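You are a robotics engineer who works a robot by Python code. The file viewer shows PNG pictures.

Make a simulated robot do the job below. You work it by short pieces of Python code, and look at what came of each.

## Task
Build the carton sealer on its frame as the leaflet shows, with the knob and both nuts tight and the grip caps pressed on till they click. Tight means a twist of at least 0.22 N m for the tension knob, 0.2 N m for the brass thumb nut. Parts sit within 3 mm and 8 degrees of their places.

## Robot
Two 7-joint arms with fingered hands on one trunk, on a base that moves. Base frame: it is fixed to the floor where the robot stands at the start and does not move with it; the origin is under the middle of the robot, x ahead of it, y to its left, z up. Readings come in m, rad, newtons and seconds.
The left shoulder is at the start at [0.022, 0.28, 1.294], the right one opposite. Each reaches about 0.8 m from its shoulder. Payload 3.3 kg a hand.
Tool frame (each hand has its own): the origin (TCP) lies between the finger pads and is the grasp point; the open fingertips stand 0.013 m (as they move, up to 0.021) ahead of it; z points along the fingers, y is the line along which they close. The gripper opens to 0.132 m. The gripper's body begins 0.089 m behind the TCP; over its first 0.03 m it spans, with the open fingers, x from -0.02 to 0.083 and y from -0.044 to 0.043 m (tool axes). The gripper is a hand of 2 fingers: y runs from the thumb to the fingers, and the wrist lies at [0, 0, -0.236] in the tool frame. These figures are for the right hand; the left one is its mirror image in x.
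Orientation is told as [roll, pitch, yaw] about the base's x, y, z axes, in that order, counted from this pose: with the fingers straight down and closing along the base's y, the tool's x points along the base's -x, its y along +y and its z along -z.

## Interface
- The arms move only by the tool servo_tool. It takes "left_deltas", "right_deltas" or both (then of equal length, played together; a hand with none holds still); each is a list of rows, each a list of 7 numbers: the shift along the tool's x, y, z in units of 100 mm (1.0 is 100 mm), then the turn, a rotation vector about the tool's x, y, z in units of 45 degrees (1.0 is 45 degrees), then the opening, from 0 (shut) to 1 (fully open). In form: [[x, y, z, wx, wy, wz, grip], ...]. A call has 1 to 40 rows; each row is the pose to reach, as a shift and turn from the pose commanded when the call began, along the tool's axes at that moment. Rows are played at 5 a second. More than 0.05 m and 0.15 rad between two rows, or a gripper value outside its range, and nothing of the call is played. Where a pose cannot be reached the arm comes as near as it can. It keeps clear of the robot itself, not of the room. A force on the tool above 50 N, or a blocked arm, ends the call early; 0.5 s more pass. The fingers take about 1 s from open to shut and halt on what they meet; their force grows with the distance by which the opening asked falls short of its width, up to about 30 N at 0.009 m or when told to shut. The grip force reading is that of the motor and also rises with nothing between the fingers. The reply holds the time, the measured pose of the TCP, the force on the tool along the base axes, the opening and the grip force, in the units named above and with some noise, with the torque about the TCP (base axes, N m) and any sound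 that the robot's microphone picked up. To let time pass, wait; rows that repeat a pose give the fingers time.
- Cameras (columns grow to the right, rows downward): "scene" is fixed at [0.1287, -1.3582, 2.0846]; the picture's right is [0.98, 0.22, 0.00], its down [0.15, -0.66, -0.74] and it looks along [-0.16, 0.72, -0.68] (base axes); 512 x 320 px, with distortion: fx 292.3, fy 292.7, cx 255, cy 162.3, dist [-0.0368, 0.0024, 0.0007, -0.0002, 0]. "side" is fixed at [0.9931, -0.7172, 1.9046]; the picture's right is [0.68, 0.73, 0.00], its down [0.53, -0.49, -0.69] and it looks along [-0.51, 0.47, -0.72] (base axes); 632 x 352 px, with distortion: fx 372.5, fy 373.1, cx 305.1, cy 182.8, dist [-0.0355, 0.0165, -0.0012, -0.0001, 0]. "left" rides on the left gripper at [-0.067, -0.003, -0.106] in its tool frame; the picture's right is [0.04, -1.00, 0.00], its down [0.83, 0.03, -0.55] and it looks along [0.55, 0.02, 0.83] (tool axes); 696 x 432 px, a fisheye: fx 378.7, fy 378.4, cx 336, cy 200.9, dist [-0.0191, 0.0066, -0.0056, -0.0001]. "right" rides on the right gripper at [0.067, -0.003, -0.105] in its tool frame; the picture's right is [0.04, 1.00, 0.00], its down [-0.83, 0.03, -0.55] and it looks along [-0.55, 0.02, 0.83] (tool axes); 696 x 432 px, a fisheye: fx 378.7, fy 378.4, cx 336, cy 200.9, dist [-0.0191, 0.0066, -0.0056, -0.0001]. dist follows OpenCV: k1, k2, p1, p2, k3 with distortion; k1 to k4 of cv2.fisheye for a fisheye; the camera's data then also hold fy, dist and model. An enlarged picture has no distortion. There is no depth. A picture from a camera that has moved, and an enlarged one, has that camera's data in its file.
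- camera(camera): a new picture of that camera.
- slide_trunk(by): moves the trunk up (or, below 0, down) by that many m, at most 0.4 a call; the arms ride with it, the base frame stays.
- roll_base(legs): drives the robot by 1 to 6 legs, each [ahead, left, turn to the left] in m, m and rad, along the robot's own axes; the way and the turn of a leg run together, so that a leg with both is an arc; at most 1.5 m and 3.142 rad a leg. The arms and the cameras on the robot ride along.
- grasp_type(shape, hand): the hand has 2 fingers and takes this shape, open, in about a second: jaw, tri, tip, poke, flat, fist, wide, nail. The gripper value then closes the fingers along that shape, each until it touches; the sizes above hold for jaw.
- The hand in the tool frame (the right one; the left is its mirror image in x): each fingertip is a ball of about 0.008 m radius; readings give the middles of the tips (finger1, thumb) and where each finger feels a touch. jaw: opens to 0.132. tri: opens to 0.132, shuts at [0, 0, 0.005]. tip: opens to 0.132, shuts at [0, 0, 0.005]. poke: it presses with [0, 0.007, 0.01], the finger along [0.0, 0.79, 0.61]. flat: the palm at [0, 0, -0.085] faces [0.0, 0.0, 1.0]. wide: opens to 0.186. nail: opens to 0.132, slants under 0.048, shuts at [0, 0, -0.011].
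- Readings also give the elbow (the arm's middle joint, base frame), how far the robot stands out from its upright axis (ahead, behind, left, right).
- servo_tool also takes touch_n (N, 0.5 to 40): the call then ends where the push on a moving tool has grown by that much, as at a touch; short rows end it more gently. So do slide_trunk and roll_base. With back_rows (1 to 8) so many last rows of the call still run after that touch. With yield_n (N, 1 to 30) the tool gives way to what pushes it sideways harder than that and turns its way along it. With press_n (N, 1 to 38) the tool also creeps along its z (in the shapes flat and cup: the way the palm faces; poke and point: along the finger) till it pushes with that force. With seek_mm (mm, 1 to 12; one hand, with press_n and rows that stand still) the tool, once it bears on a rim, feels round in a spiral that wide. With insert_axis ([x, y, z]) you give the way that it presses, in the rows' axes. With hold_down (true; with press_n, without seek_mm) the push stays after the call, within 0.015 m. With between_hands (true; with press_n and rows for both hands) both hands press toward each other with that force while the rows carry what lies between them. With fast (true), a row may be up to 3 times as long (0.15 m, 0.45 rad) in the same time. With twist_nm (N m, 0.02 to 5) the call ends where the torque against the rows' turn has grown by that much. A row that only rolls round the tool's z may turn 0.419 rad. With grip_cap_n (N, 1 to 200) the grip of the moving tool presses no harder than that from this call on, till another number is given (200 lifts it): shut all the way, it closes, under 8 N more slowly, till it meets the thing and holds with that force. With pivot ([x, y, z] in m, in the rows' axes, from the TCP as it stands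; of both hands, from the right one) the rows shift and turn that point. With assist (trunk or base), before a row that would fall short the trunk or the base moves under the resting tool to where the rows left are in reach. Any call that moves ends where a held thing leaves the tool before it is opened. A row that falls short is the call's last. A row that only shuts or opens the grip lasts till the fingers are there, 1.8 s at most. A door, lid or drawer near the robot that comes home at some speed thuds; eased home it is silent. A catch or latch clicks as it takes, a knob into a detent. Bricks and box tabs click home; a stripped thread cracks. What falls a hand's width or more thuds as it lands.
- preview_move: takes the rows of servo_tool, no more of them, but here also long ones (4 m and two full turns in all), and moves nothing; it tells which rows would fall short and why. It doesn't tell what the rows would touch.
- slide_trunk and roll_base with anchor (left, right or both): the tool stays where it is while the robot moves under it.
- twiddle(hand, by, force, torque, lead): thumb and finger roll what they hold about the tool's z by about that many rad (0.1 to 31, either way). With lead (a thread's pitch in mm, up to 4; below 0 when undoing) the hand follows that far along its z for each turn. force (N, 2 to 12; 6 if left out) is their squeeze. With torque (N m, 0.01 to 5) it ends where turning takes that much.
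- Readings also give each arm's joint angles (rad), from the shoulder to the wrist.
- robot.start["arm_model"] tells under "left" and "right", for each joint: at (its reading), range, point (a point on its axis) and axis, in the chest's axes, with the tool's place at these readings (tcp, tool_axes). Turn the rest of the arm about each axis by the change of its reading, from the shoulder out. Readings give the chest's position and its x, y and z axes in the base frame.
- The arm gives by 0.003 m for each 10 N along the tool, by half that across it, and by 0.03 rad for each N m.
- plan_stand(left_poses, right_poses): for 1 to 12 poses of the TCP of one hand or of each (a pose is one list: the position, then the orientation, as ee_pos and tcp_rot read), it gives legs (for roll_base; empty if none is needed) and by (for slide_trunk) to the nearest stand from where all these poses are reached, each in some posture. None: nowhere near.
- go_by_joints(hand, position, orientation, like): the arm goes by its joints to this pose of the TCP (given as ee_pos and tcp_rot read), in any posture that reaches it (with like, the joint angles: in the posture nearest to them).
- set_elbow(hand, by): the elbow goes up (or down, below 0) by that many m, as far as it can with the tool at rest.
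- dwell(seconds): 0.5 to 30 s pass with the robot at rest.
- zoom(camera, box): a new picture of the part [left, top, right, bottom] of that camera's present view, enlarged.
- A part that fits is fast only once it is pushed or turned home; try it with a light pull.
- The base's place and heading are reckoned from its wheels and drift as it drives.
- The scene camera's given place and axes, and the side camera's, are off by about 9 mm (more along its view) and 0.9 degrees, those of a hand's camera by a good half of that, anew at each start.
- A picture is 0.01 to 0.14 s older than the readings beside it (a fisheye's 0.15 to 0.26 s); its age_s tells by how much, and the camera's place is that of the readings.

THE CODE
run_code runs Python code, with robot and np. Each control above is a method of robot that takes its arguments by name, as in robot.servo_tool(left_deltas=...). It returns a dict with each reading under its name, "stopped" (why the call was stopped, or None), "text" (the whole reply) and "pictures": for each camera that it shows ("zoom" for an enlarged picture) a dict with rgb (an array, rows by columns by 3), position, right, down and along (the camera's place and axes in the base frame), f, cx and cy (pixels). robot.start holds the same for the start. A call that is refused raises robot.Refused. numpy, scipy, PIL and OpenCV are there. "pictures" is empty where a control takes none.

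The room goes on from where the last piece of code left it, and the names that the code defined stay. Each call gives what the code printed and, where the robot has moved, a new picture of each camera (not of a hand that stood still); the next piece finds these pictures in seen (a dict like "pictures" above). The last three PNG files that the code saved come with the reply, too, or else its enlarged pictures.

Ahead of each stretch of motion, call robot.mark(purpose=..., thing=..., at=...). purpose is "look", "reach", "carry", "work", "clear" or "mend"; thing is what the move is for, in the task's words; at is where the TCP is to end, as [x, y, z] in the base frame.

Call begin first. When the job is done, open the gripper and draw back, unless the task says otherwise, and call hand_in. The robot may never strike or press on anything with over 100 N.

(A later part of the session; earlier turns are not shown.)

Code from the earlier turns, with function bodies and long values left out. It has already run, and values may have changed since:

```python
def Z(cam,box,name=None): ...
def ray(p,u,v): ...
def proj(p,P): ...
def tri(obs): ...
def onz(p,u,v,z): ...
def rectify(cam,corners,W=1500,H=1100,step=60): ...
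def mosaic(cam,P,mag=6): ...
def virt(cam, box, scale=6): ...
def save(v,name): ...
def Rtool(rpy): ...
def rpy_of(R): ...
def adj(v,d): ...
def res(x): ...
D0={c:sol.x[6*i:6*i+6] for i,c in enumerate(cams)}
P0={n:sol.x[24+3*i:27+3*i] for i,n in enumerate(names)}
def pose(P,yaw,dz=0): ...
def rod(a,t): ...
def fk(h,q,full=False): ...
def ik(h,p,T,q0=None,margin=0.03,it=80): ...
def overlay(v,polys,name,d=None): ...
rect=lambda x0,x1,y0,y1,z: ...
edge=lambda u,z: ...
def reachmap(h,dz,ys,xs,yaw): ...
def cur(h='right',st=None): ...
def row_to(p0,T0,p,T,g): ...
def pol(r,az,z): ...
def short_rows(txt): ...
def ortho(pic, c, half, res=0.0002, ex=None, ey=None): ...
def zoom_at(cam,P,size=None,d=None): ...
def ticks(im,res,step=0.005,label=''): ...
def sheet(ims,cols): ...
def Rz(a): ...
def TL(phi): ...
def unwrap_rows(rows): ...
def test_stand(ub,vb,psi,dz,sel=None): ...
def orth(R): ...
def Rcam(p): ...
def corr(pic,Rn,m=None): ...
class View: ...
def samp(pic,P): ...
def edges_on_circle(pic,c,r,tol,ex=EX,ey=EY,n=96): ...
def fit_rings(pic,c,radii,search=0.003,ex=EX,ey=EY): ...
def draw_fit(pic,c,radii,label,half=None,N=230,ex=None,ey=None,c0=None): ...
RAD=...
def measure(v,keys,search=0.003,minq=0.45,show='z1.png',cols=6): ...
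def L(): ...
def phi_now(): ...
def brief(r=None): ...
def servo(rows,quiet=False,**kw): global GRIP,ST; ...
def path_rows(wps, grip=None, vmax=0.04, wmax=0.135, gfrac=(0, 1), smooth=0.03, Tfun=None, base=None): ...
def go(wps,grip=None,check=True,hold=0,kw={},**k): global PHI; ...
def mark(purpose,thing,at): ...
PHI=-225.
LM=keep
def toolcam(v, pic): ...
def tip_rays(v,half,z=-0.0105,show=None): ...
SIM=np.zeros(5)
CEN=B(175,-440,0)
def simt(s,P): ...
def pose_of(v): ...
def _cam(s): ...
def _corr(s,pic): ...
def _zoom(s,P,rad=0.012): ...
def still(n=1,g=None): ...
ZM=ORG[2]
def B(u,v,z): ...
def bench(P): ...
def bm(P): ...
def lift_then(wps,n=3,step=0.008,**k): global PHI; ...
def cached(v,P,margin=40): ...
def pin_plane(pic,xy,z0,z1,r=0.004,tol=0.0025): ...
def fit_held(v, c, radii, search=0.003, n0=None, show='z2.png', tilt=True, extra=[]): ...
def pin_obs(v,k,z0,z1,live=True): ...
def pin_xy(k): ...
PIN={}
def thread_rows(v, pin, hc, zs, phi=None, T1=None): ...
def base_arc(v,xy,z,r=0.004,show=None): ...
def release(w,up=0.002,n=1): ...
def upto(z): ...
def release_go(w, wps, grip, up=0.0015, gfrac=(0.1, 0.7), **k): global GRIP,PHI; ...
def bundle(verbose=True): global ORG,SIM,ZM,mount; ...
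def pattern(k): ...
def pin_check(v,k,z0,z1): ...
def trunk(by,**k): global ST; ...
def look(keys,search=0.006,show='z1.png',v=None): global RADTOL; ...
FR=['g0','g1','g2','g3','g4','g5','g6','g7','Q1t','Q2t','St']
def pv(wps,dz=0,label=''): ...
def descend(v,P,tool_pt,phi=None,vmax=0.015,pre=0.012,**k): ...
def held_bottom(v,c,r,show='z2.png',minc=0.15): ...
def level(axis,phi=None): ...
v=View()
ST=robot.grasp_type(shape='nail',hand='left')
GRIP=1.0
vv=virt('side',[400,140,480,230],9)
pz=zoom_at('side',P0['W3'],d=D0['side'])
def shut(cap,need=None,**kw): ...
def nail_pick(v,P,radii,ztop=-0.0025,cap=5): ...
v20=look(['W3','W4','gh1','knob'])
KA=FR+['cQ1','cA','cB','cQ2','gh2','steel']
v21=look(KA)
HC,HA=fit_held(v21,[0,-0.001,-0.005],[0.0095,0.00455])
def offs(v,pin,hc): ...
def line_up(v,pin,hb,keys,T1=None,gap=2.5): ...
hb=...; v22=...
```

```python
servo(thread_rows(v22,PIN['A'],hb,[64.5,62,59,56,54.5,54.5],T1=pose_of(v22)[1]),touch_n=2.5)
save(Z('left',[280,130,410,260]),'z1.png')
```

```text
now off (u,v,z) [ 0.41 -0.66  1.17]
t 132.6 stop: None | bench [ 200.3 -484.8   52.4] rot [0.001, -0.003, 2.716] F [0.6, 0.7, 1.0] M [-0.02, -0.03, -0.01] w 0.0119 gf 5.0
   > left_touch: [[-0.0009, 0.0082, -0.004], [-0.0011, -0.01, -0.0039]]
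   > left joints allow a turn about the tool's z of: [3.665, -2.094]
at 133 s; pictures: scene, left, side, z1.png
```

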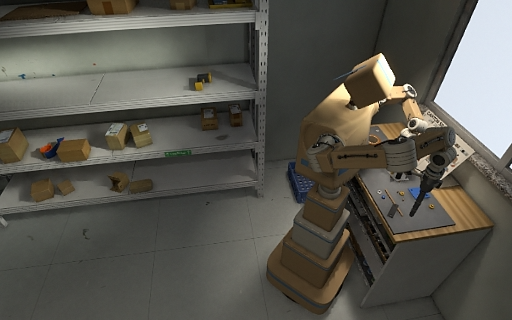

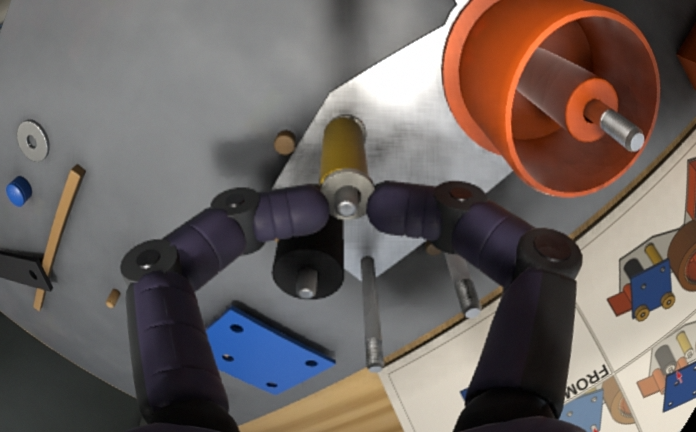

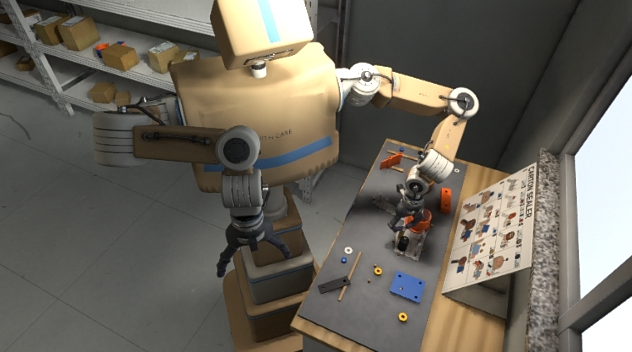

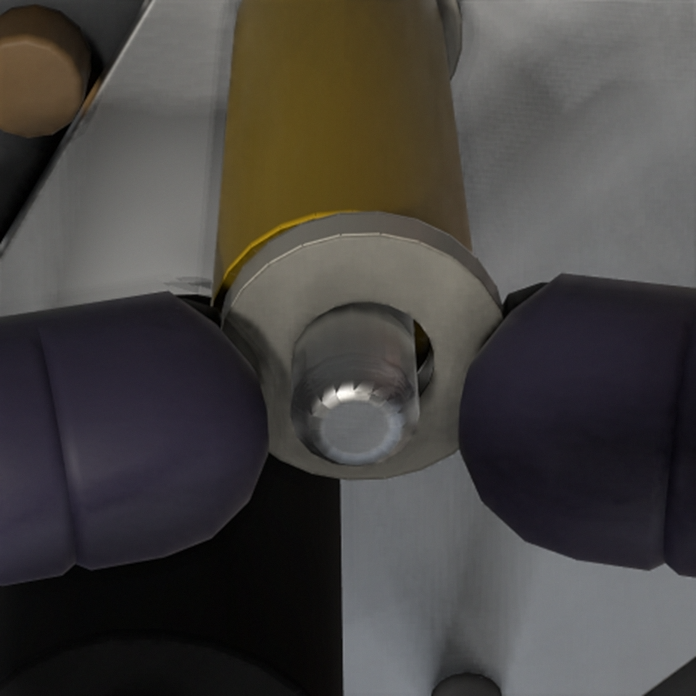

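```python
mark('clear','white washer',upto(100))
release(0.021,0.0005)
mark('reach','white washer',LM['W4'])
go([(upto(106),-45),(B(275,-300,106),-10),(LM['W4']+[0,0,0.085],20),(LM['W4']+[0,0,0.07],20)],grip=0.030/0.132,gfrac=(0.1,0.7))
trunk(-0.05);print(ST['left_joint angles'])
v23=look(['W4','knob','gh1','rubber','tape'])
nail_pick(v23,LM['W4'],[0.0095,0.00455])
save(Z('left',[280,140,410,270]),'z2.png')
```

```text
t 137.9 stop: None | bench [312.4 -57.   69.6] rot [0.004, -0.004, -2.431] F [0.3, -0.9, -0.5] M [0.0, 0.0, 0.0] w 0.0289 gf 0.0
   > left joints allow a turn about the tool's z of: [4.189, -2.269]
t 139.1 stop: None | bench [314.1 -57.3  21.5] rot [0.004, -0.004, -2.431] F [-0.3, 1.0, 0.3] M [-0.02, -0.04, 0.01] w 0.0289 gf 0.0
[0.613, 1.66, -2.101, 0.901, -0.098, 0.742, 1.033]
rms 0.48 mount [-2.5 -0.  -7.5 -2.1 -6.3 -7.2] view d [-0.6 -0.9 -0.6 -0.4  0.3 -0.1] last obs {'W4': 0.1}
t 140.3 stop: None | bench [314.1 -59.1  -0. ] rot [0.0, 0.006, -2.44] F [-0.6, 0.0, -0.4] M [0.02, 0.0, 0.01] w 0.0289 gf 0.1
   > left joints allow a turn about the tool's z of: [4.189, -1.745]
held centre (tool mm) [ 0.16 -1.67 -2.12] tilt deg [-0.  0.] edge 0.01 q 0.99
t 141.5 stop: None | bench [315.1 -58.4  -2.1] rot [0.0, 0.006, -2.44] F [-0.3, -0.5, 3.0] M [0.0, 0.0, 0.01] w 0.0294 gf 0.0
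   > left_mean force: [0.62, -0.23, 1.39]
   > left_touch: [[-0.0018, 0.018, -0.0025], [0.0003, -0.0228, -0.0029]]
   > right_mean force: [0.07, -0.05, 0.08]
   > left joints allow a turn about the tool's z of: [5.061, -1.745]
t 142.6 stop: None | bench [312.9 -59.   -2.2] rot [-0.002, 0.006, -2.44] F [-1.4, 0.0, 3.9] M [0.04, 0.01, -0.02] w 0.0144 gf 4.1
   > left_mean force: [-0.57, 0.63, 3.17]
   > left_touch: [[0.0009, 0.0102, -0.0046], [-0.0013, -0.0101, -0.005]]
   > right_mean force: [-0.01, 0.19, -0.15]
   > left joints allow a turn about the tool's z of: [5.061, -1.745]
at 143 s; pictures: scene, right, left, side, z1.png, z2.png
```

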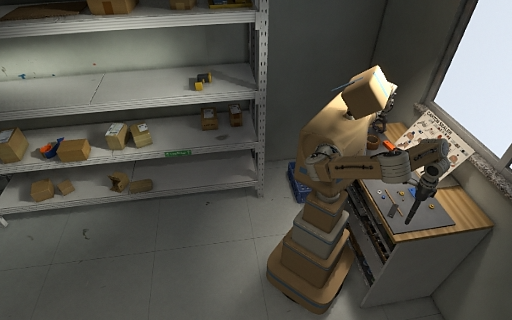

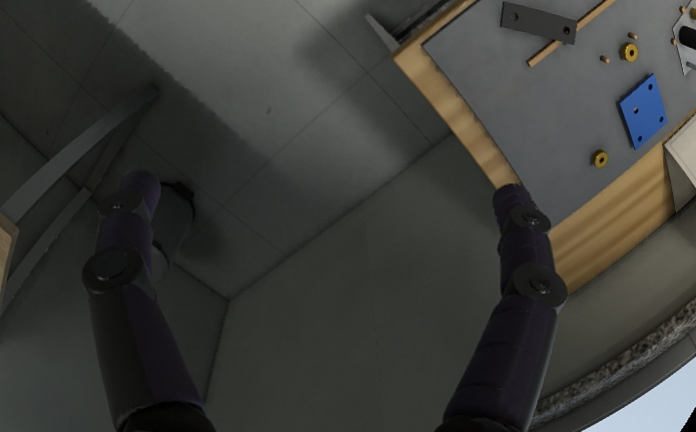

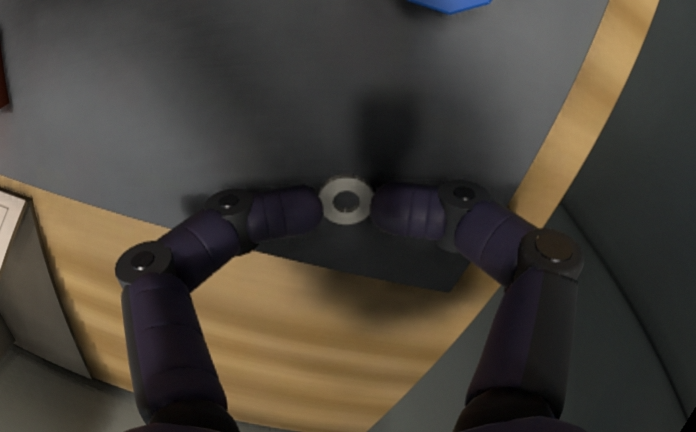

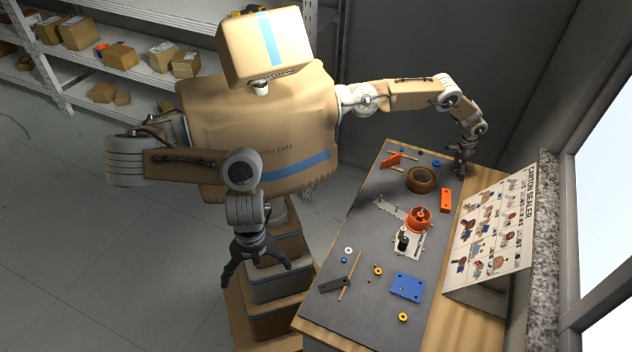

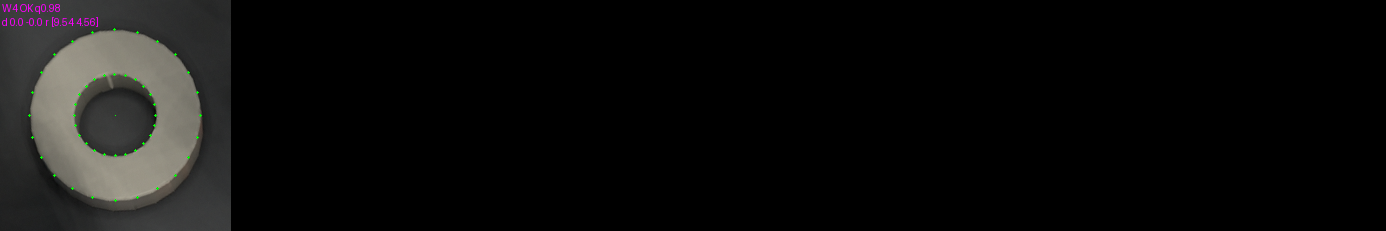

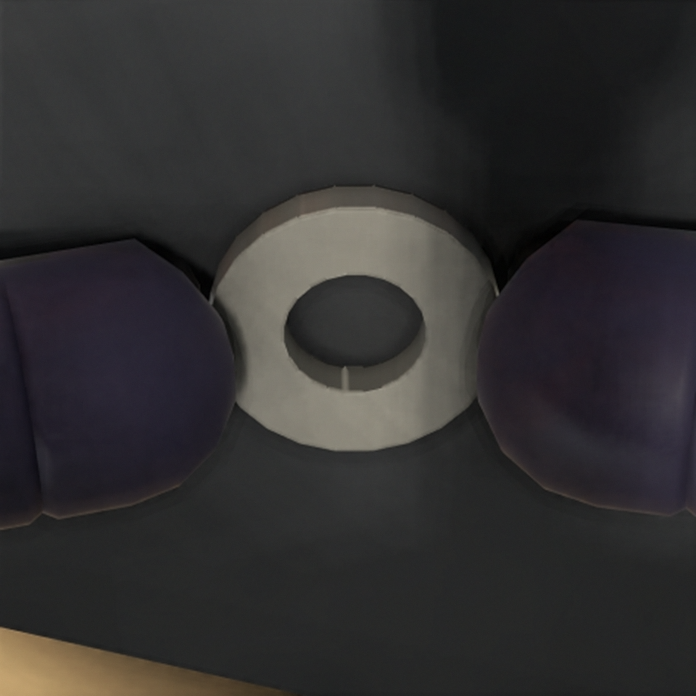

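```python
mark('carry','white washer',PIN['B']-[0,0,0.01])
servo([[0,0,-0.08*(i+1),0,0,0,0] for i in range(3)])
assert 'left_touch' in ST['text'] and ST['left_grip_width']>0.005
trunk(0.05)
go([(B(305,-170,100),10),(B(275,-330,108),-10),(B(222,-505,102),-20),(PIN['B']+[0,0,0.010],-20)],smooth=0.02,hold=1)
KB=FR+['cQ1','cA','cB','cQ2','gh2','nut2']
v24=look(KB)
HC,HA=fit_held(v24,[0,-0.001,-0.0045],[0.0095,0.00455])
if np.abs(np.degrees(HA)).max()<5 and 'left_touch' in ST['text']:
    hb=HC+[0,0,0.003];v25=line_up(v24,PIN['B'],hb,KB,gap=3)
```

```text
t 144.2 stop: None | bench [314.3 -58.5  20.4] rot [-0.002, 0.006, -2.44] F [0.1, 0.5, 0.5] M [0.0, 0.01, -0.02] w 0.0112 gf 4.7
   > left_touch: [[-0.0004, 0.0083, -0.0025], [-0.0012, -0.0098, -0.004]]
   > left joints allow a turn about the tool's z of: [4.363, -2.269]
t 145.4 stop: None | bench [314.7 -59.1  69.8] rot [0.0, 0.004, -2.44] F [-1.0, 0.7, 0.5] M [0.01, 0.02, 0.0] w 0.0111 gf 4.7
   > left_touch: [[-0.0014, 0.0072, -0.0031], [-0.0011, -0.0097, -0.0042]]
t 147.4 stop: stopped in row 8 (left hand): the held thing left the tool; the commanded pose is now the measured one | bench [ 289.9 -258.9  106. ] rot [-0.004, 0.009, -2.802] F [0.4, -0.4, -0.3] M [0.0, 0.0, -0.01] w 0.0 gf 2.8
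   > left joints allow a turn about the tool's z of: [4.189, -2.269]
   > stopped in row 8 (left hand): the held thing left the tool; the commanded pose is now the measured one
rms 0.48 mount [-2.5 -0.  -7.5 -2.2 -6.  -7. ] view d [-0.2 -0.2 -1.3  1.3  1.1 -0.2] last obs {'g3': 0.6, 'g4': 0.3, 'g6': 0.8, 'St': 0.1, 'gh2': 0.2}
held centre (tool mm) [ 1.08  2.07 -6.01] tilt deg [-3.5 -2.2] edge 0.091 q 0.2
at 147 s; pictures: scene, right, left, side, z1.png, z2.png
```

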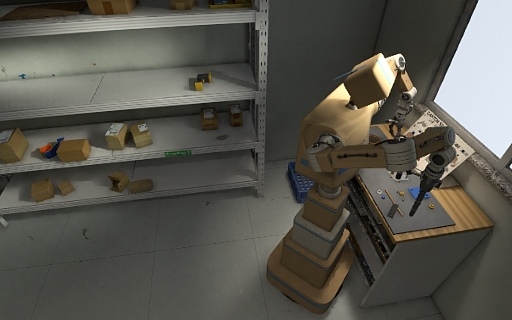

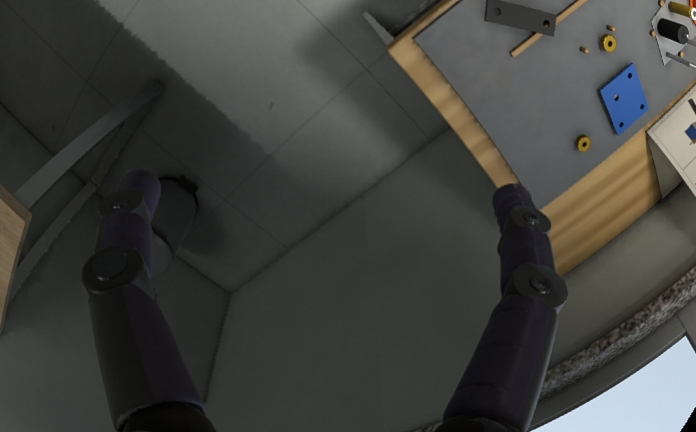

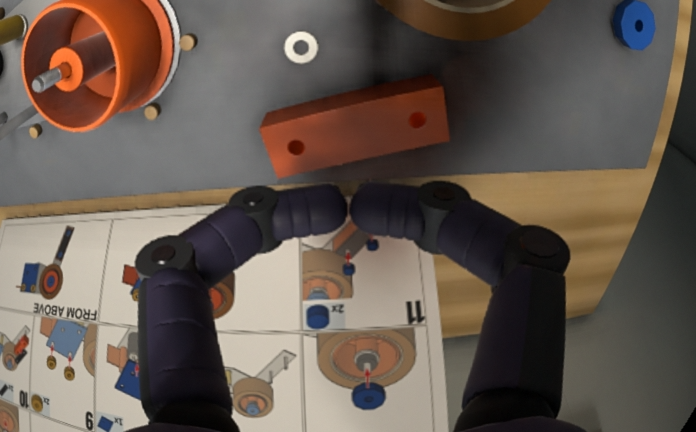

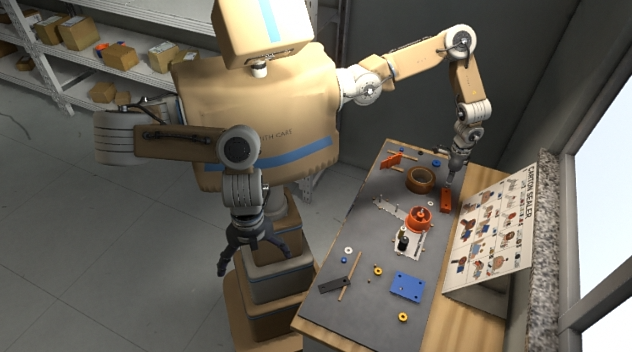

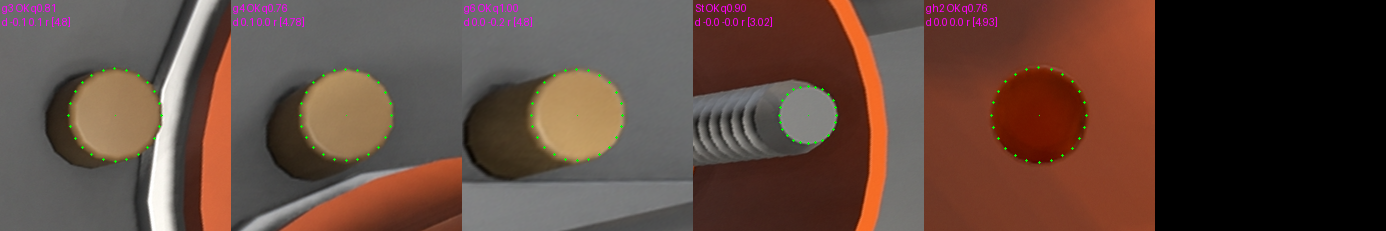

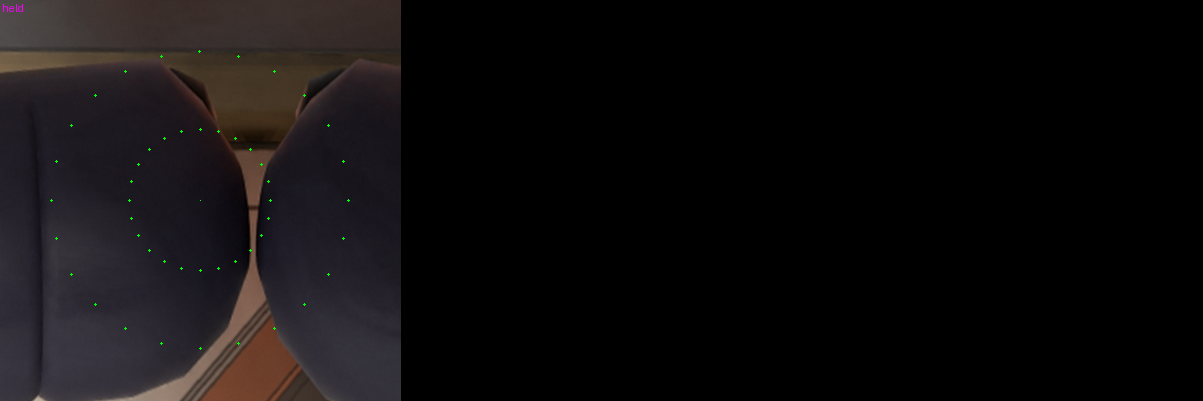

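```python
PHI=phi_now();print(PHI)
P=onz(v24.cam(),301,47,ZM+0.003);z=v24.zoom(P,0.015);c,r,q=fit_rings(z,P,RAD['W4'],0.003);print(bm(c),r,q)
LM['W5']=c;RAD['W5']=RAD['W4']
print(bm(LM['tape']),bm(LM['gh1']),bm(LM['gh2']),bm(LM['g3']))
o=measure(v24,['gh1','gh2','knob'],0.003,show=None);print({k:(np.round((x[0]-LM[k])*1000,1),x[2]) for k,x in o.items()})
save(virt('side',[365,140,470,260],8),'z1.png')
```

```text
-1.185777866130743
[ 258.  -280.6    3. ] [0.0094 0.0045] 1.0
[ 194.3 -200.7   47.5] [ 297.5 -218.1   25.3] [ 311.  -286.6   25.3] [ 245.7 -347.1    6.2]
{'gh1': (array([0., 0., 0.]), 0.6979166666666666), 'gh2': (array([-0., -0.,  0.]), 0.7604166666666666), 'knob': (array([ 0.5, -1.7,  0. ]), 1.0)}
at 147 s; pictures: z1.png
```

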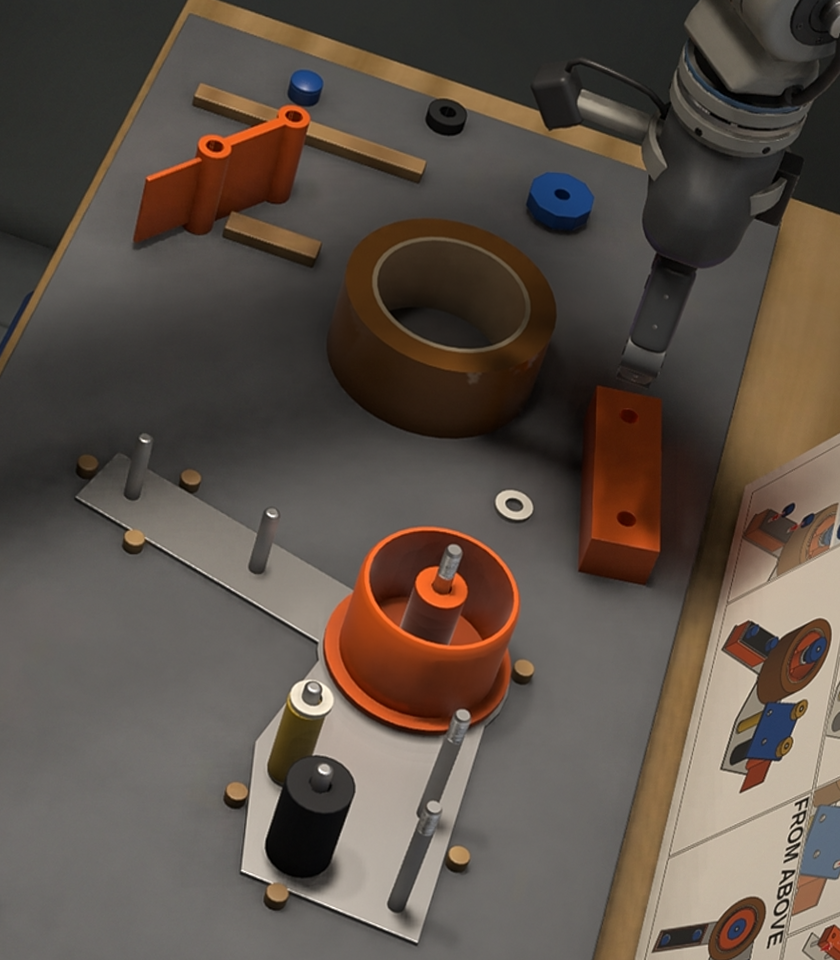

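```python
mark('mend','white washer',LM['W5'])
go([(LM['W5']+[0,0,0.075],-7)],grip=0.028/0.132,hold=1)
v25=look(['W5','g3','g4','gh1','gh2','St','tape'])
p,T=pose_of(v25);print(T.T@(LM['W5']-p)*1000,bm(LM['W5']))
tg=LM['W5']-TL(-7)@np.array([0,-0.0008,0.014])
go([(tg+[0,0,0.035],-7),(tg,-7)],base=pose_of(v25),vmax=0.02,hold=1)
v26=look(['W5','g3','g4','gh1','gh2'])
nail_pick(v26,LM['W5'],[0.0095,0.00455])
servo(still(3,0.0),press_n=3)
servo([[0,0,-0.06*(i+1),0,0,0,0] for i in range(2)])
v=View();HC,HA=fit_held(v,[0,-0.001,-0.0045],[0.0095,0.00455])
save(Z('left',[280,140,410,270]),'z3.png')
```

```text
t 148.9 stop: None | bench [ 258.3 -282.6   79.8] rot [0.004, 0.002, -2.898] F [-0.9, 0.0, -0.8] M [-0.01, -0.01, -0.01] w 0.0261 gf 0.0
   > left joints allow a turn about the tool's z of: [3.84, -2.269]
rms 0.49 mount [-2.6 -0.  -7.5 -2.  -5.8 -7. ] view d [-0.4  0.9 -0.7  0.4  0.8  0.5] last obs {'g3': 1.0, 'g4': 0.9, 'gh2': 0.5, 'St': 0.0}
[ -71.2335   -0.5683 -111.6414] [ 187.8 -272.5  189.9]
t 151.8 stop: None | bench [ 187.1 -273.1  203.7] rot [-0.005, -0.004, -2.903] F [0.1, 0.2, -0.4] M [0.0, 0.0, 0.02] w 0.0262 gf 0.1
   > left joints allow a turn about the tool's z of: [3.84, -2.094]
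rms 0.49 mount [-2.5 -0.  -7.5 -1.9 -5.8 -6.8] view d [-1.1  0.5 -0.4  1.   1.4 -0.8] last obs {'g3': 0.1, 'g4': 0.7, 'gh1': 0.5, 'gh2': 0.3}
t 153.1 stop: None | bench [ 186.1 -273.5  188. ] rot [-0.003, 0.006, -2.901] F [0.5, 0.4, 0.3] M [0.01, 0.02, -0.04] w 0.0262 gf 0.0
   > left joints allow a turn about the tool's z of: [3.84, -2.094]
held centre (tool mm) [ 1.18 -1.74 -4.76] tilt deg [0. 0.] edge -0.069 q 0.11
t 154.4 stop: None | bench [ 187.2 -273.2  183.4] rot [-0.001, 0.004, -2.901] F [-0.1, -0.1, -0.6] M [0.0, -0.01, 0.03] w 0.0262 gf 0.2
   > left_mean force: [-0.12, -0.21, 0.02]
   > right_mean force: [0.08, -0.03, -0.01]
   > left joints allow a turn about the tool's z of: [3.84, -2.094]
t 155.1 stop: None | bench [ 187.3 -273.2  182.9] rot [-0.001, 0.004, -2.901] F [0.4, 0.7, -0.7] M [-0.02, 0.02, 0.01] w 0.0262 gf 0.0
   > left_mean force: [-0.1, -0.15, -0.27]
   > right_mean force: [-0.08, 0.36, 0.08]
   > left joints allow a turn about the tool's z of: [3.84, -2.094]
t 157.2 stop: None | bench [ 187.7 -273.1  179.5] rot [-0.003, 0.006, -2.901] F [0.3, 0.6, 1.1] M [0.01, 0.03, 0.02] w 0.0 gf 5.0
   > left_mean force: [0.19, -0.43, 0.01]
   > right_mean force: [-0.17, 0.24, 0.0]
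   > left joints allow a turn about the tool's z of: [3.84, -2.094]
Traceback (most recent call last):
  File "code67", line 9, in <module>
    nail_pick(v26,LM['W5'],[0.0095,0.00455])
    ~~~~~~~~~^^^^^^^^^^^^^^^^^^^^^^^^^^^^^^^
  File "code61", line 16, in nail_pick
    shut(cap,press_n=3)
    ~~~~^^^^^^^^^^^^^^^
  File "code61", line 8, in shut
    assert ST['left_grip_force']>=min(need,4) and ST['left_grip_width']>0.001,'no hold'
           ^^^^^^^^^^^^^^^^^^^^^^^^^^^^^^^^^^^^^^^^^^^^^^^^^^^^^^^^^^^^^^^^^^
AssertionError: no hold
at 157 s; pictures: scene, left, side, z1.png
```

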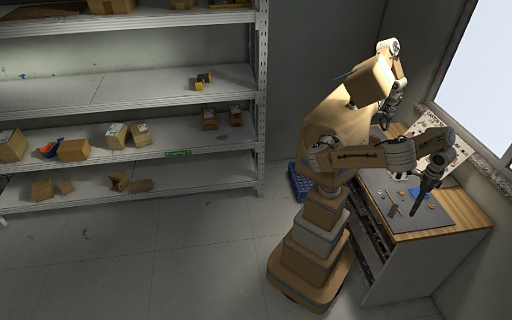

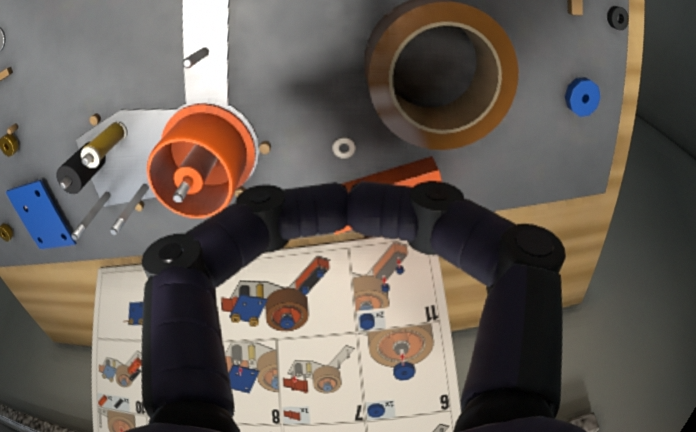

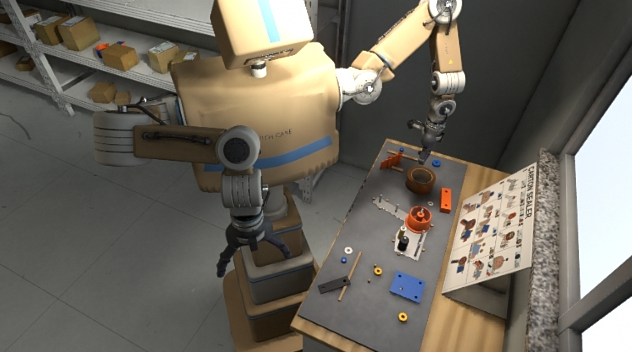

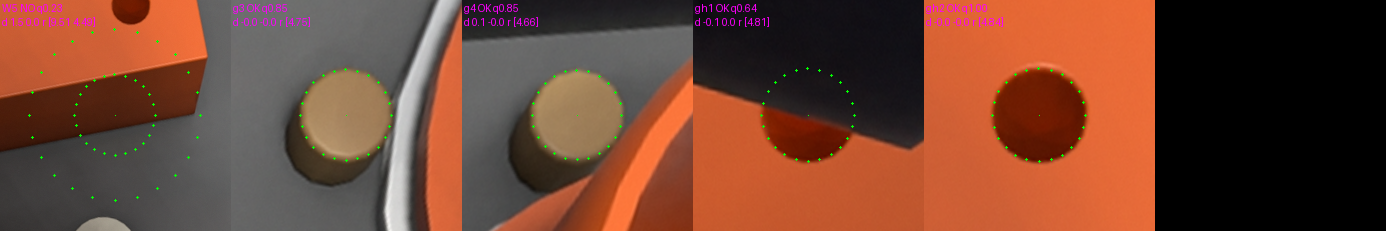

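```python
def inv_sim(P): return CEN+((np.asarray(P)-SIM[:3]-CEN)@Rz(SIM[3]))/(1+SIM[4])
def new_mark(k,P,rad): LM[k]=np.array(P);P0[k]=inv_sim(P);RAD[k]=rad
v27=look(FR+['gh1','gh2','knob','tape','rubber','cA','cQ1'],show=None)
P=onz(v27.cam(),343,147,ZM+0.0028);z=v27.zoom(P,0.015);c,r,q=fit_rings(z,P,RAD['W4'],0.003);print(bm(c),r,q)
assert q>0.8 and np.linalg.norm(bm(c)-[258,-280.6,3])<3
new_mark('W5',c,RAD['W4'])
_fit_held=fit_held
def nail_pick(v,P,radii,ztop=-0.0025,cap=5):
    assert bm(P)[2]<20
    tg=np.asarray(P)-TL(PHI)@np.array([0,-0.0008,ztop])
    go([(tg,PHI)],base=pose_of(v),vmax=0.008,hold=1)
    w=View();c,a=fit_held(w,[0,-0.0008,ztop],radii,show=None,tilt=False)
    assert np.linalg.norm(c-[0,-0.0008,ztop])<0.004
    fix=[c[0]*10,(c[1]+0.0008)*10] if np.hypot(c[0],0.5*(c[1]+0.0008))>0.0008 else [0,0]
    servo([fix+[0,0,0,0,GRIP]]*4,press_n=3)
    if 'left_touch' not in ST['text']: servo(still(2),press_n=3)
    shut(cap,press_n=3)
mark('mend','white washer',LM['W5'])
go([(LM['W5']+[0,0,0.095],-7),(LM['W5']+[0,0,0.062],-7)],grip=0.028/0.132,hold=1,base=pose_of(v27),smooth=0.015)
v28=look(['W5','g3','g4','gh1','gh2','St','tape'])
p,T=pose_of(v28);print(T.T@(LM['W5']-p)*1000,bm(LM['W5']))
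```

```text
rms 0.49 mount [-2.5  0.  -7.4 -1.7 -5.8 -6.9] view d [ 0.   0.7  1.1  0.5  0.  -0.1] last obs {'g3': 0.1, 'g4': 1.6, 'g5': 0.1, 'g6': 0.3, 'Q1t': 0.4, 'Q2t': 0.1, 'St': 0.5, 'knob': 0.8, 'tape': 0.2, 'rubber': 0.3, 'cA': 0.3, 'cQ1': 0.1}
[ 257.9 -280.6    2.8] [0.0095 0.0045] 1.0
t 158.8 stop: None | bench [ 254.9 -280.    64.1] rot [-0.003, 0.003, -2.912] F [0.0, 0.4, 0.5] M [-0.04, 0.05, 0.02] w 0.026 gf 0.1
   > left joints allow a turn about the tool's z of: [3.84, -2.269]
rms 0.50 mount [-2.5  0.  -7.5 -1.7 -5.9 -6.9] view d [-0.3 -0.9  2.8 -1.3  0.6  0.7] last obs {'W5': 0.0, 'g3': 0.4, 'g4': 0.7, 'gh2': 0.3, 'St': 0.9}
[ 1.1502 -0.4691 64.136 ] [ 257.8 -280.7    2.7]
at 159 s; pictures: scene, left, side, z1.png
```

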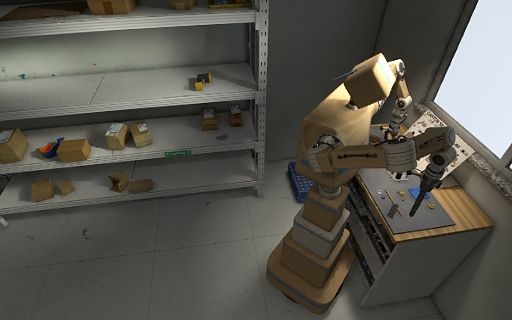

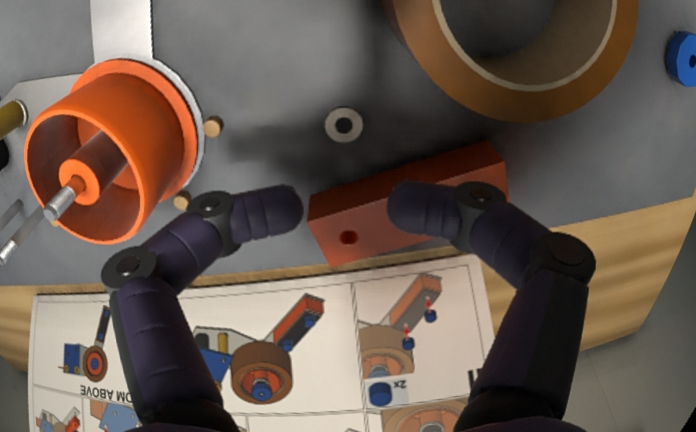

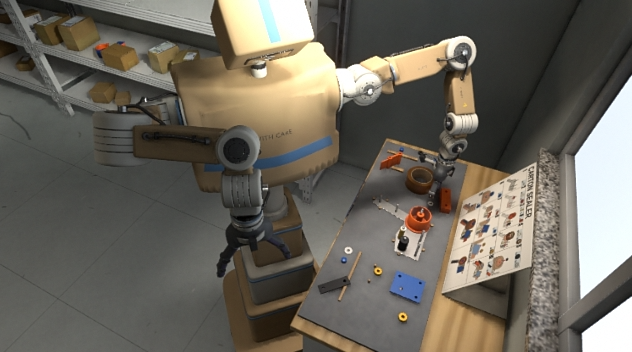

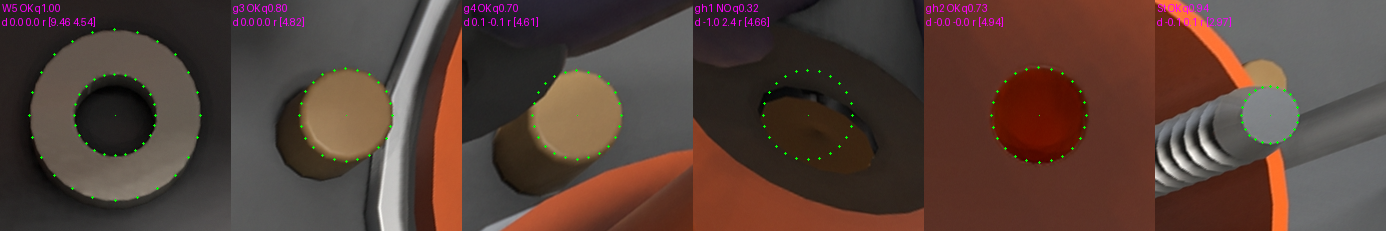

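```python
tg=LM['W5']-TL(-7)@np.array([0,-0.0008,0.010])
go([(tg,-7)],base=pose_of(v28),vmax=0.02,hold=1)
v29=look(['W5','g3','g4','gh1','gh2'])
nail_pick(v29,LM['W5'],[0.0095,0.00455])
servo(still(3,0.0),press_n=3)
servo([[0,0,-0.06*(i+1),0,0,0,0] for i in range(2)])
v=View();HC,HA=fit_held(v,[0,-0.001,-0.0045],[0.0095,0.00455])
save(Z('left',[280,140,410,270]),'z3.png')
```

```text
t 160.1 stop: None | bench [ 256.2 -282.4    9.8] rot [0.002, 0.002, -2.905] F [0.2, -0.3, -0.1] M [0.02, 0.02, -0.02] w 0.0263 gf 0.0
   > left joints allow a turn about the tool's z of: [3.665, -2.269]
rms 0.51 mount [-2.5  0.  -7.4 -1.7 -5.9 -7. ] view d [ 0.   2.1 -1.2 -0.4  0.6  1.7] last obs {'W5': 0.1, 'g3': 0.7, 'gh2': 1.0}
t 161.2 stop: None | bench [ 256.9 -280.8   -0.7] rot [0.0, 0.002, -2.905] F [-0.7, 0.4, -0.1] M [-0.02, -0.03, 0.01] w 0.0263 gf 0.0
   > left joints allow a turn about the tool's z of: [3.665, -2.269]
held centre (tool mm) [ 0.45 -0.19 -1.73] tilt deg [0. 0.] edge -0.011 q 0.99
t 162.4 stop: None | bench [ 256.7 -280.7   -2.6] rot [0.0, 0.002, -2.905] F [-0.7, 0.5, 0.4] M [0.0, -0.01, 0.03] w 0.0264 gf 0.0
   > left_mean force: [0.04, 0.15, -0.09]
   > left_touch: [-, [-0.0011, -0.022, -0.0031]]
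   > right_mean force: [-0.01, 0.0, -0.14]
   > left joints allow a turn about the tool's z of: [3.665, -2.269]
t 163.7 stop: None | bench [ 256.  -279.7   -2.7] rot [0.0, 0.002, -2.905] F [1.0, -0.7, 1.6] M [0.02, -0.04, -0.02] w 0.0138 gf 4.6
   > left_mean force: [-0.37, -0.34, 2.74]
   > left_touch: [[0.0018, 0.0093, -0.0059], [-0.0011, -0.0088, -0.0061]]
   > right_mean force: [-0.12, -0.16, -0.04]
   > left joints allow a turn about the tool's z of: [3.665, -2.269]
t 164.6 stop: None | bench [ 256.1 -279.4   -2.6] rot [0.0, 0.004, -2.905] F [0.6, 0.0, 4.7] M [-0.01, -0.02, -0.06] w 0.0135 gf 4.9
   > left_mean force: [-0.11, -0.49, 2.41]
   > left_touch: [[0.0024, 0.0091, -0.0054], [-0.0013, -0.0093, -0.0049]]
   > right_mean force: [-0.02, -0.06, -0.09]
   > left joints allow a turn about the tool's z of: [3.665, -2.269]
t 166.0 stop: None | bench [ 255.6 -280.6    8.6] rot [0.0, 0.002, -2.905] F [-0.4, -1.7, 0.0] M [0.0, 0.03, -0.02] w 0.0129 gf 5.1
   > left_touch: [[0.0019, 0.0075, -0.004], [-0.0011, -0.0104, -0.004]]
   > left joints allow a turn about the tool's z of: [3.665, -2.269]
held centre (tool mm) [ 0.69 -0.82 -4.74] tilt deg [-1.   0.5] edge -0.018 q 0.75
at 166 s; pictures: scene, left, side, z1.png, z2.png, z3.png
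```

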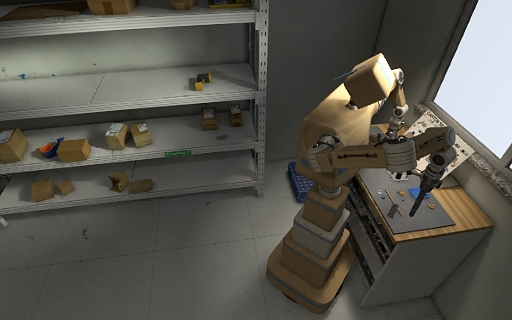

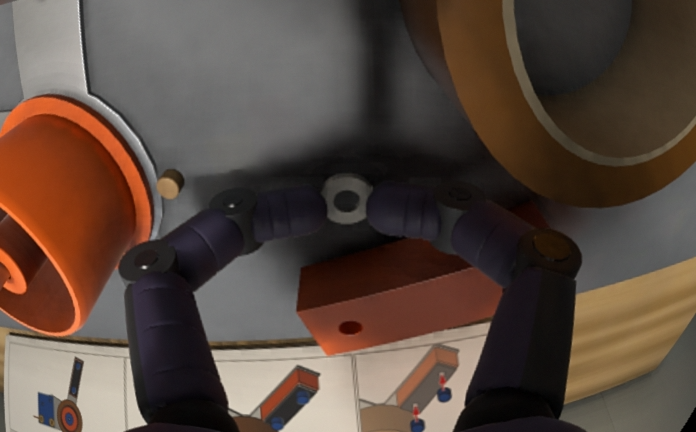

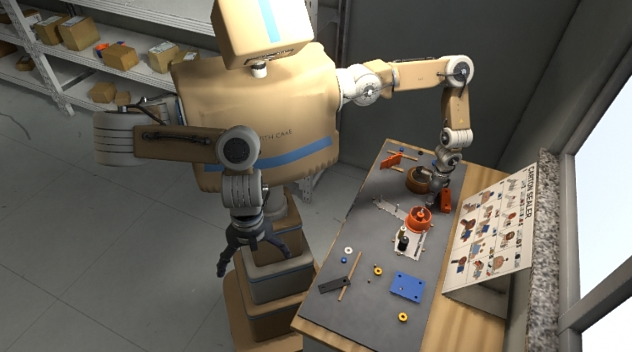

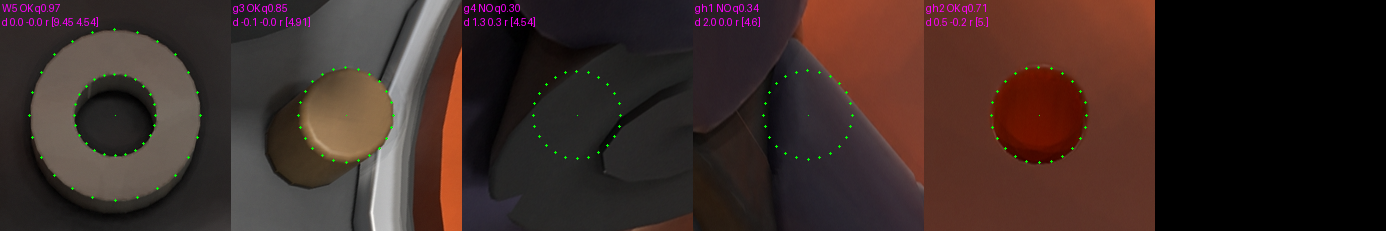

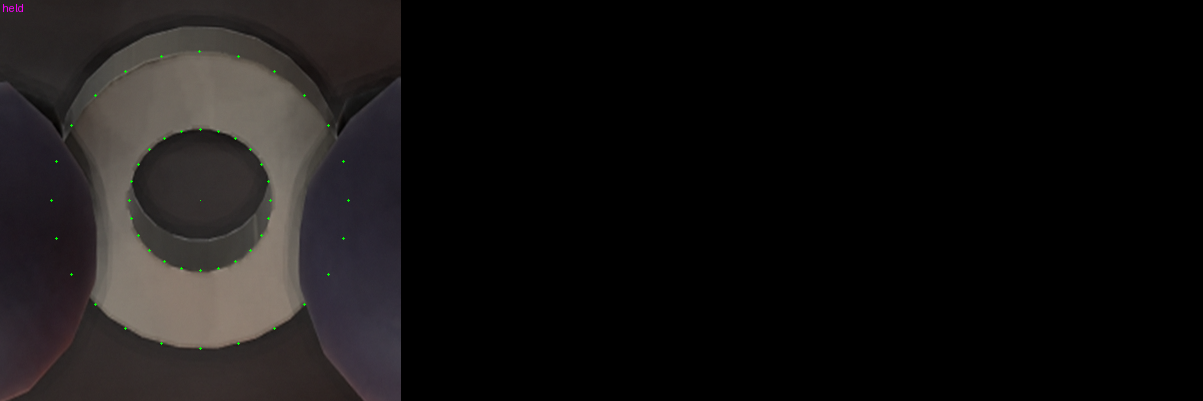

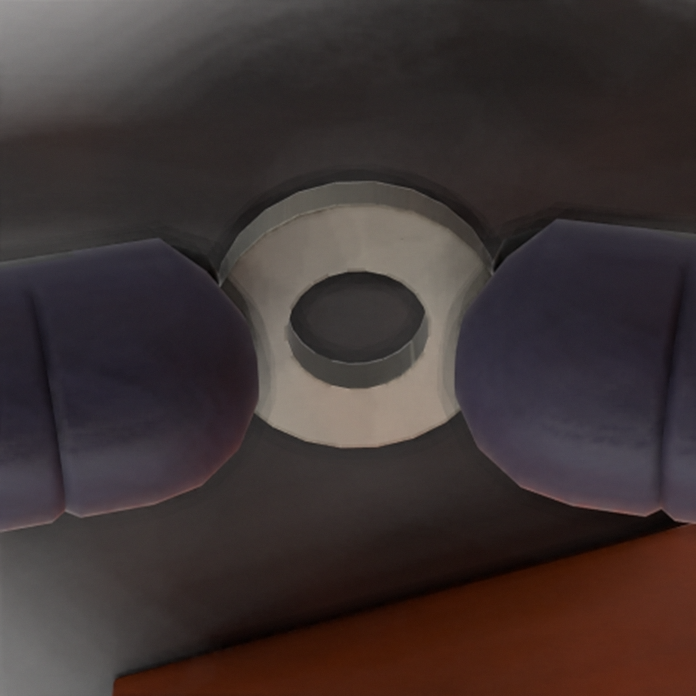

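```python
mark('carry','white washer',PIN['B']-[0,0,0.01])
go([(upto(104),-7),(B(235,-430,106),-15),(B(219,-515,102),-20),(PIN['B']+[0,0,0.011],-20)],smooth=0.025,vmax=0.028,hold=1)
assert ST['stopped'] is None and 'left_touch' in ST['text']
v30=look(KB)
HC,HA=fit_held(v30,[0,-0.001,-0.0045],[0.0095,0.00455])
if np.abs(np.degrees(HA)).max()<6:
    hb=HC+[0,0,0.003];v31=line_up(v30,PIN['B'],hb,KB,gap=3)
```

```text
t 169.5 stop: None | bench [ 217.9 -523.6   72.9] rot [-0.001, -0.001, -3.13] F [-0.4, 0.5, -0.2] M [0.01, 0.01, 0.01] w 0.0128 gf 5.3
   > left_touch: [[0.0, 0.0076, -0.0037], [0.0009, -0.0088, -0.0042]]
   > left joints allow a turn about the tool's z of: [4.189, -1.745]
rms 0.51 mount [-2.5  0.  -7.4 -1.7 -5.8 -6.9] view d [ 0.5  0.1  1.1  1.2 -0.1  1.5] last obs {'g5': 0.1, 'g7': 0.2, 'Q2t': 0.4, 'St': 0.2, 'cQ1': 0.4, 'nut2': 0.3}
held centre (tool mm) [ 0.12 -0.79 -4.96] tilt deg [-1.3  0.5] edge 0.024 q 0.75
now off (u,v,z) [ 2.9   0.26 11.13]
t 170.2 stop: None | bench [ 215.4 -523.4   65.9] rot [-0.001, -0.001, -3.13] F [0.4, -0.8, 0.6] M [0.02, 0.01, -0.01] w 0.0128 gf 4.9
   > left_touch: [[0.0016, 0.0088, -0.0034], [0.0011, -0.009, -0.004]]
   > left joints allow a turn about the tool's z of: [4.189, -1.745]
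rms 0.50 mount [-2.5  0.  -7.3 -1.6 -5.9 -6.9] view d [ 0.   0.9  0.7 -0.4 -1.2  0.9] last obs {'g5': 0.2, 'g7': 0.3, 'Q2t': 0.1, 'St': 0.2, 'cQ1': 0.2, 'nut2': 0.2}
left over [ 0.   -0.72  4.4 ]
at 170 s; pictures: scene, left, side, z2.png, z1.png
```

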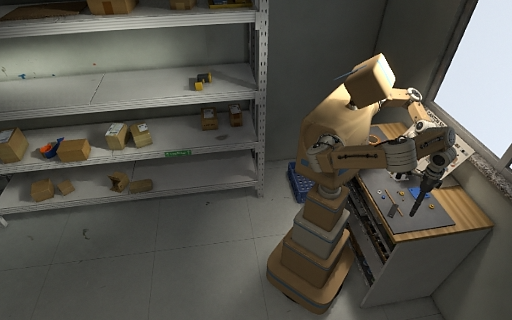

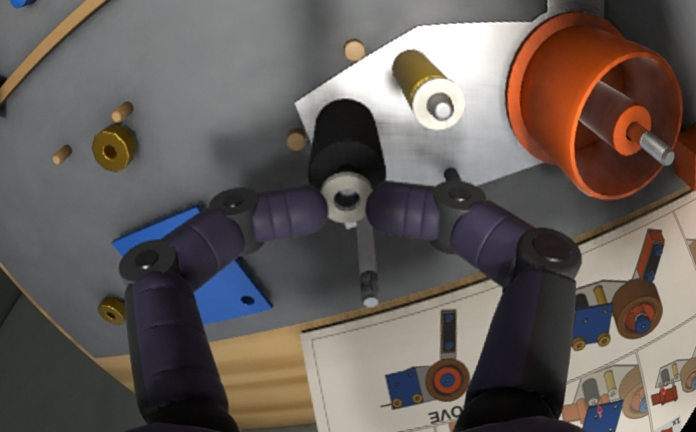

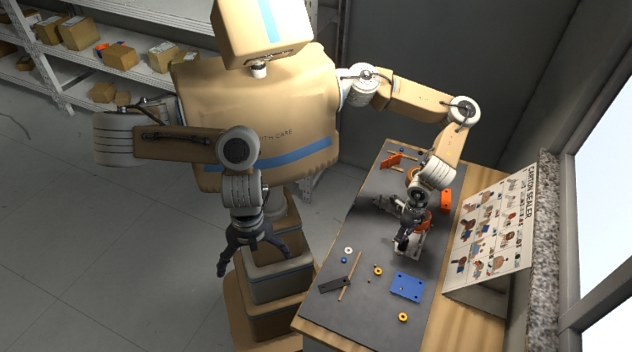

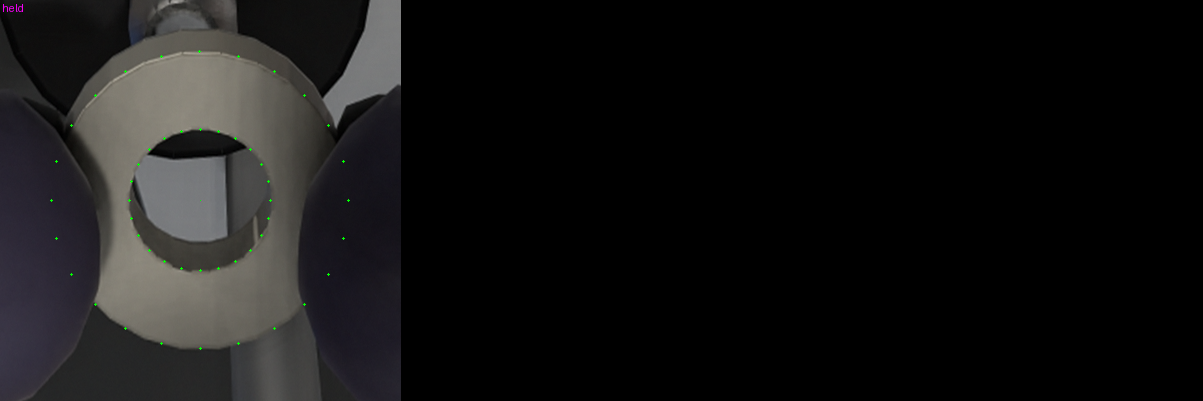

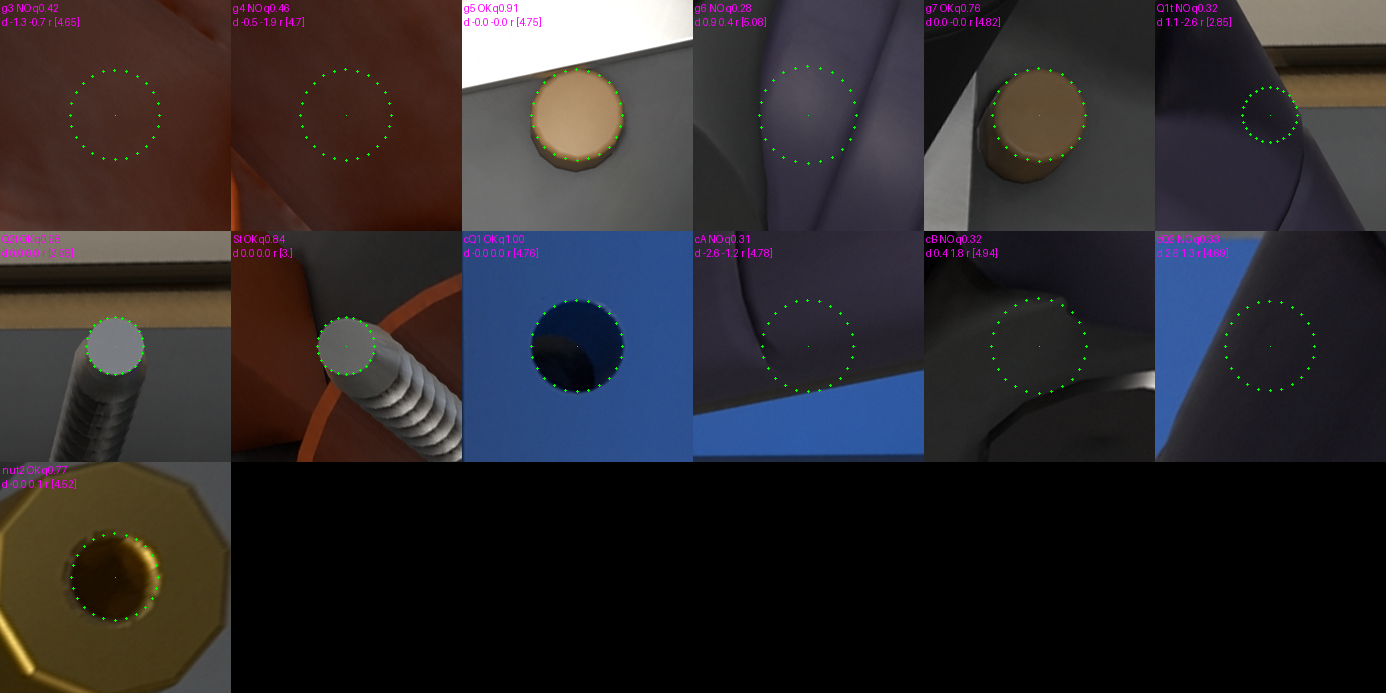

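```python
servo(thread_rows(v31,PIN['B'],hb,[66,64.5,62,59,56.5,55,55],T1=pose_of(v31)[1]),touch_n=2.5)
save(Z('left',[280,130,410,260]),'z1.png')
```

```text
now off (u,v,z) [-0.01 -0.68  4.47]
t 171.8 stop: None | bench [ 215.9 -522.5   53.3] rot [-0.001, -0.001, -3.13] F [-0.1, -0.5, 0.7] M [0.02, -0.01, 0.01] w 0.0121 gf 5.3
   > left_touch: [[0.0004, 0.008, -0.0046], [0.0012, -0.0088, -0.0035]]
   > left joints allow a turn about the tool's z of: [4.189, -1.745]
at 172 s; pictures: scene, left, side, z1.png
```

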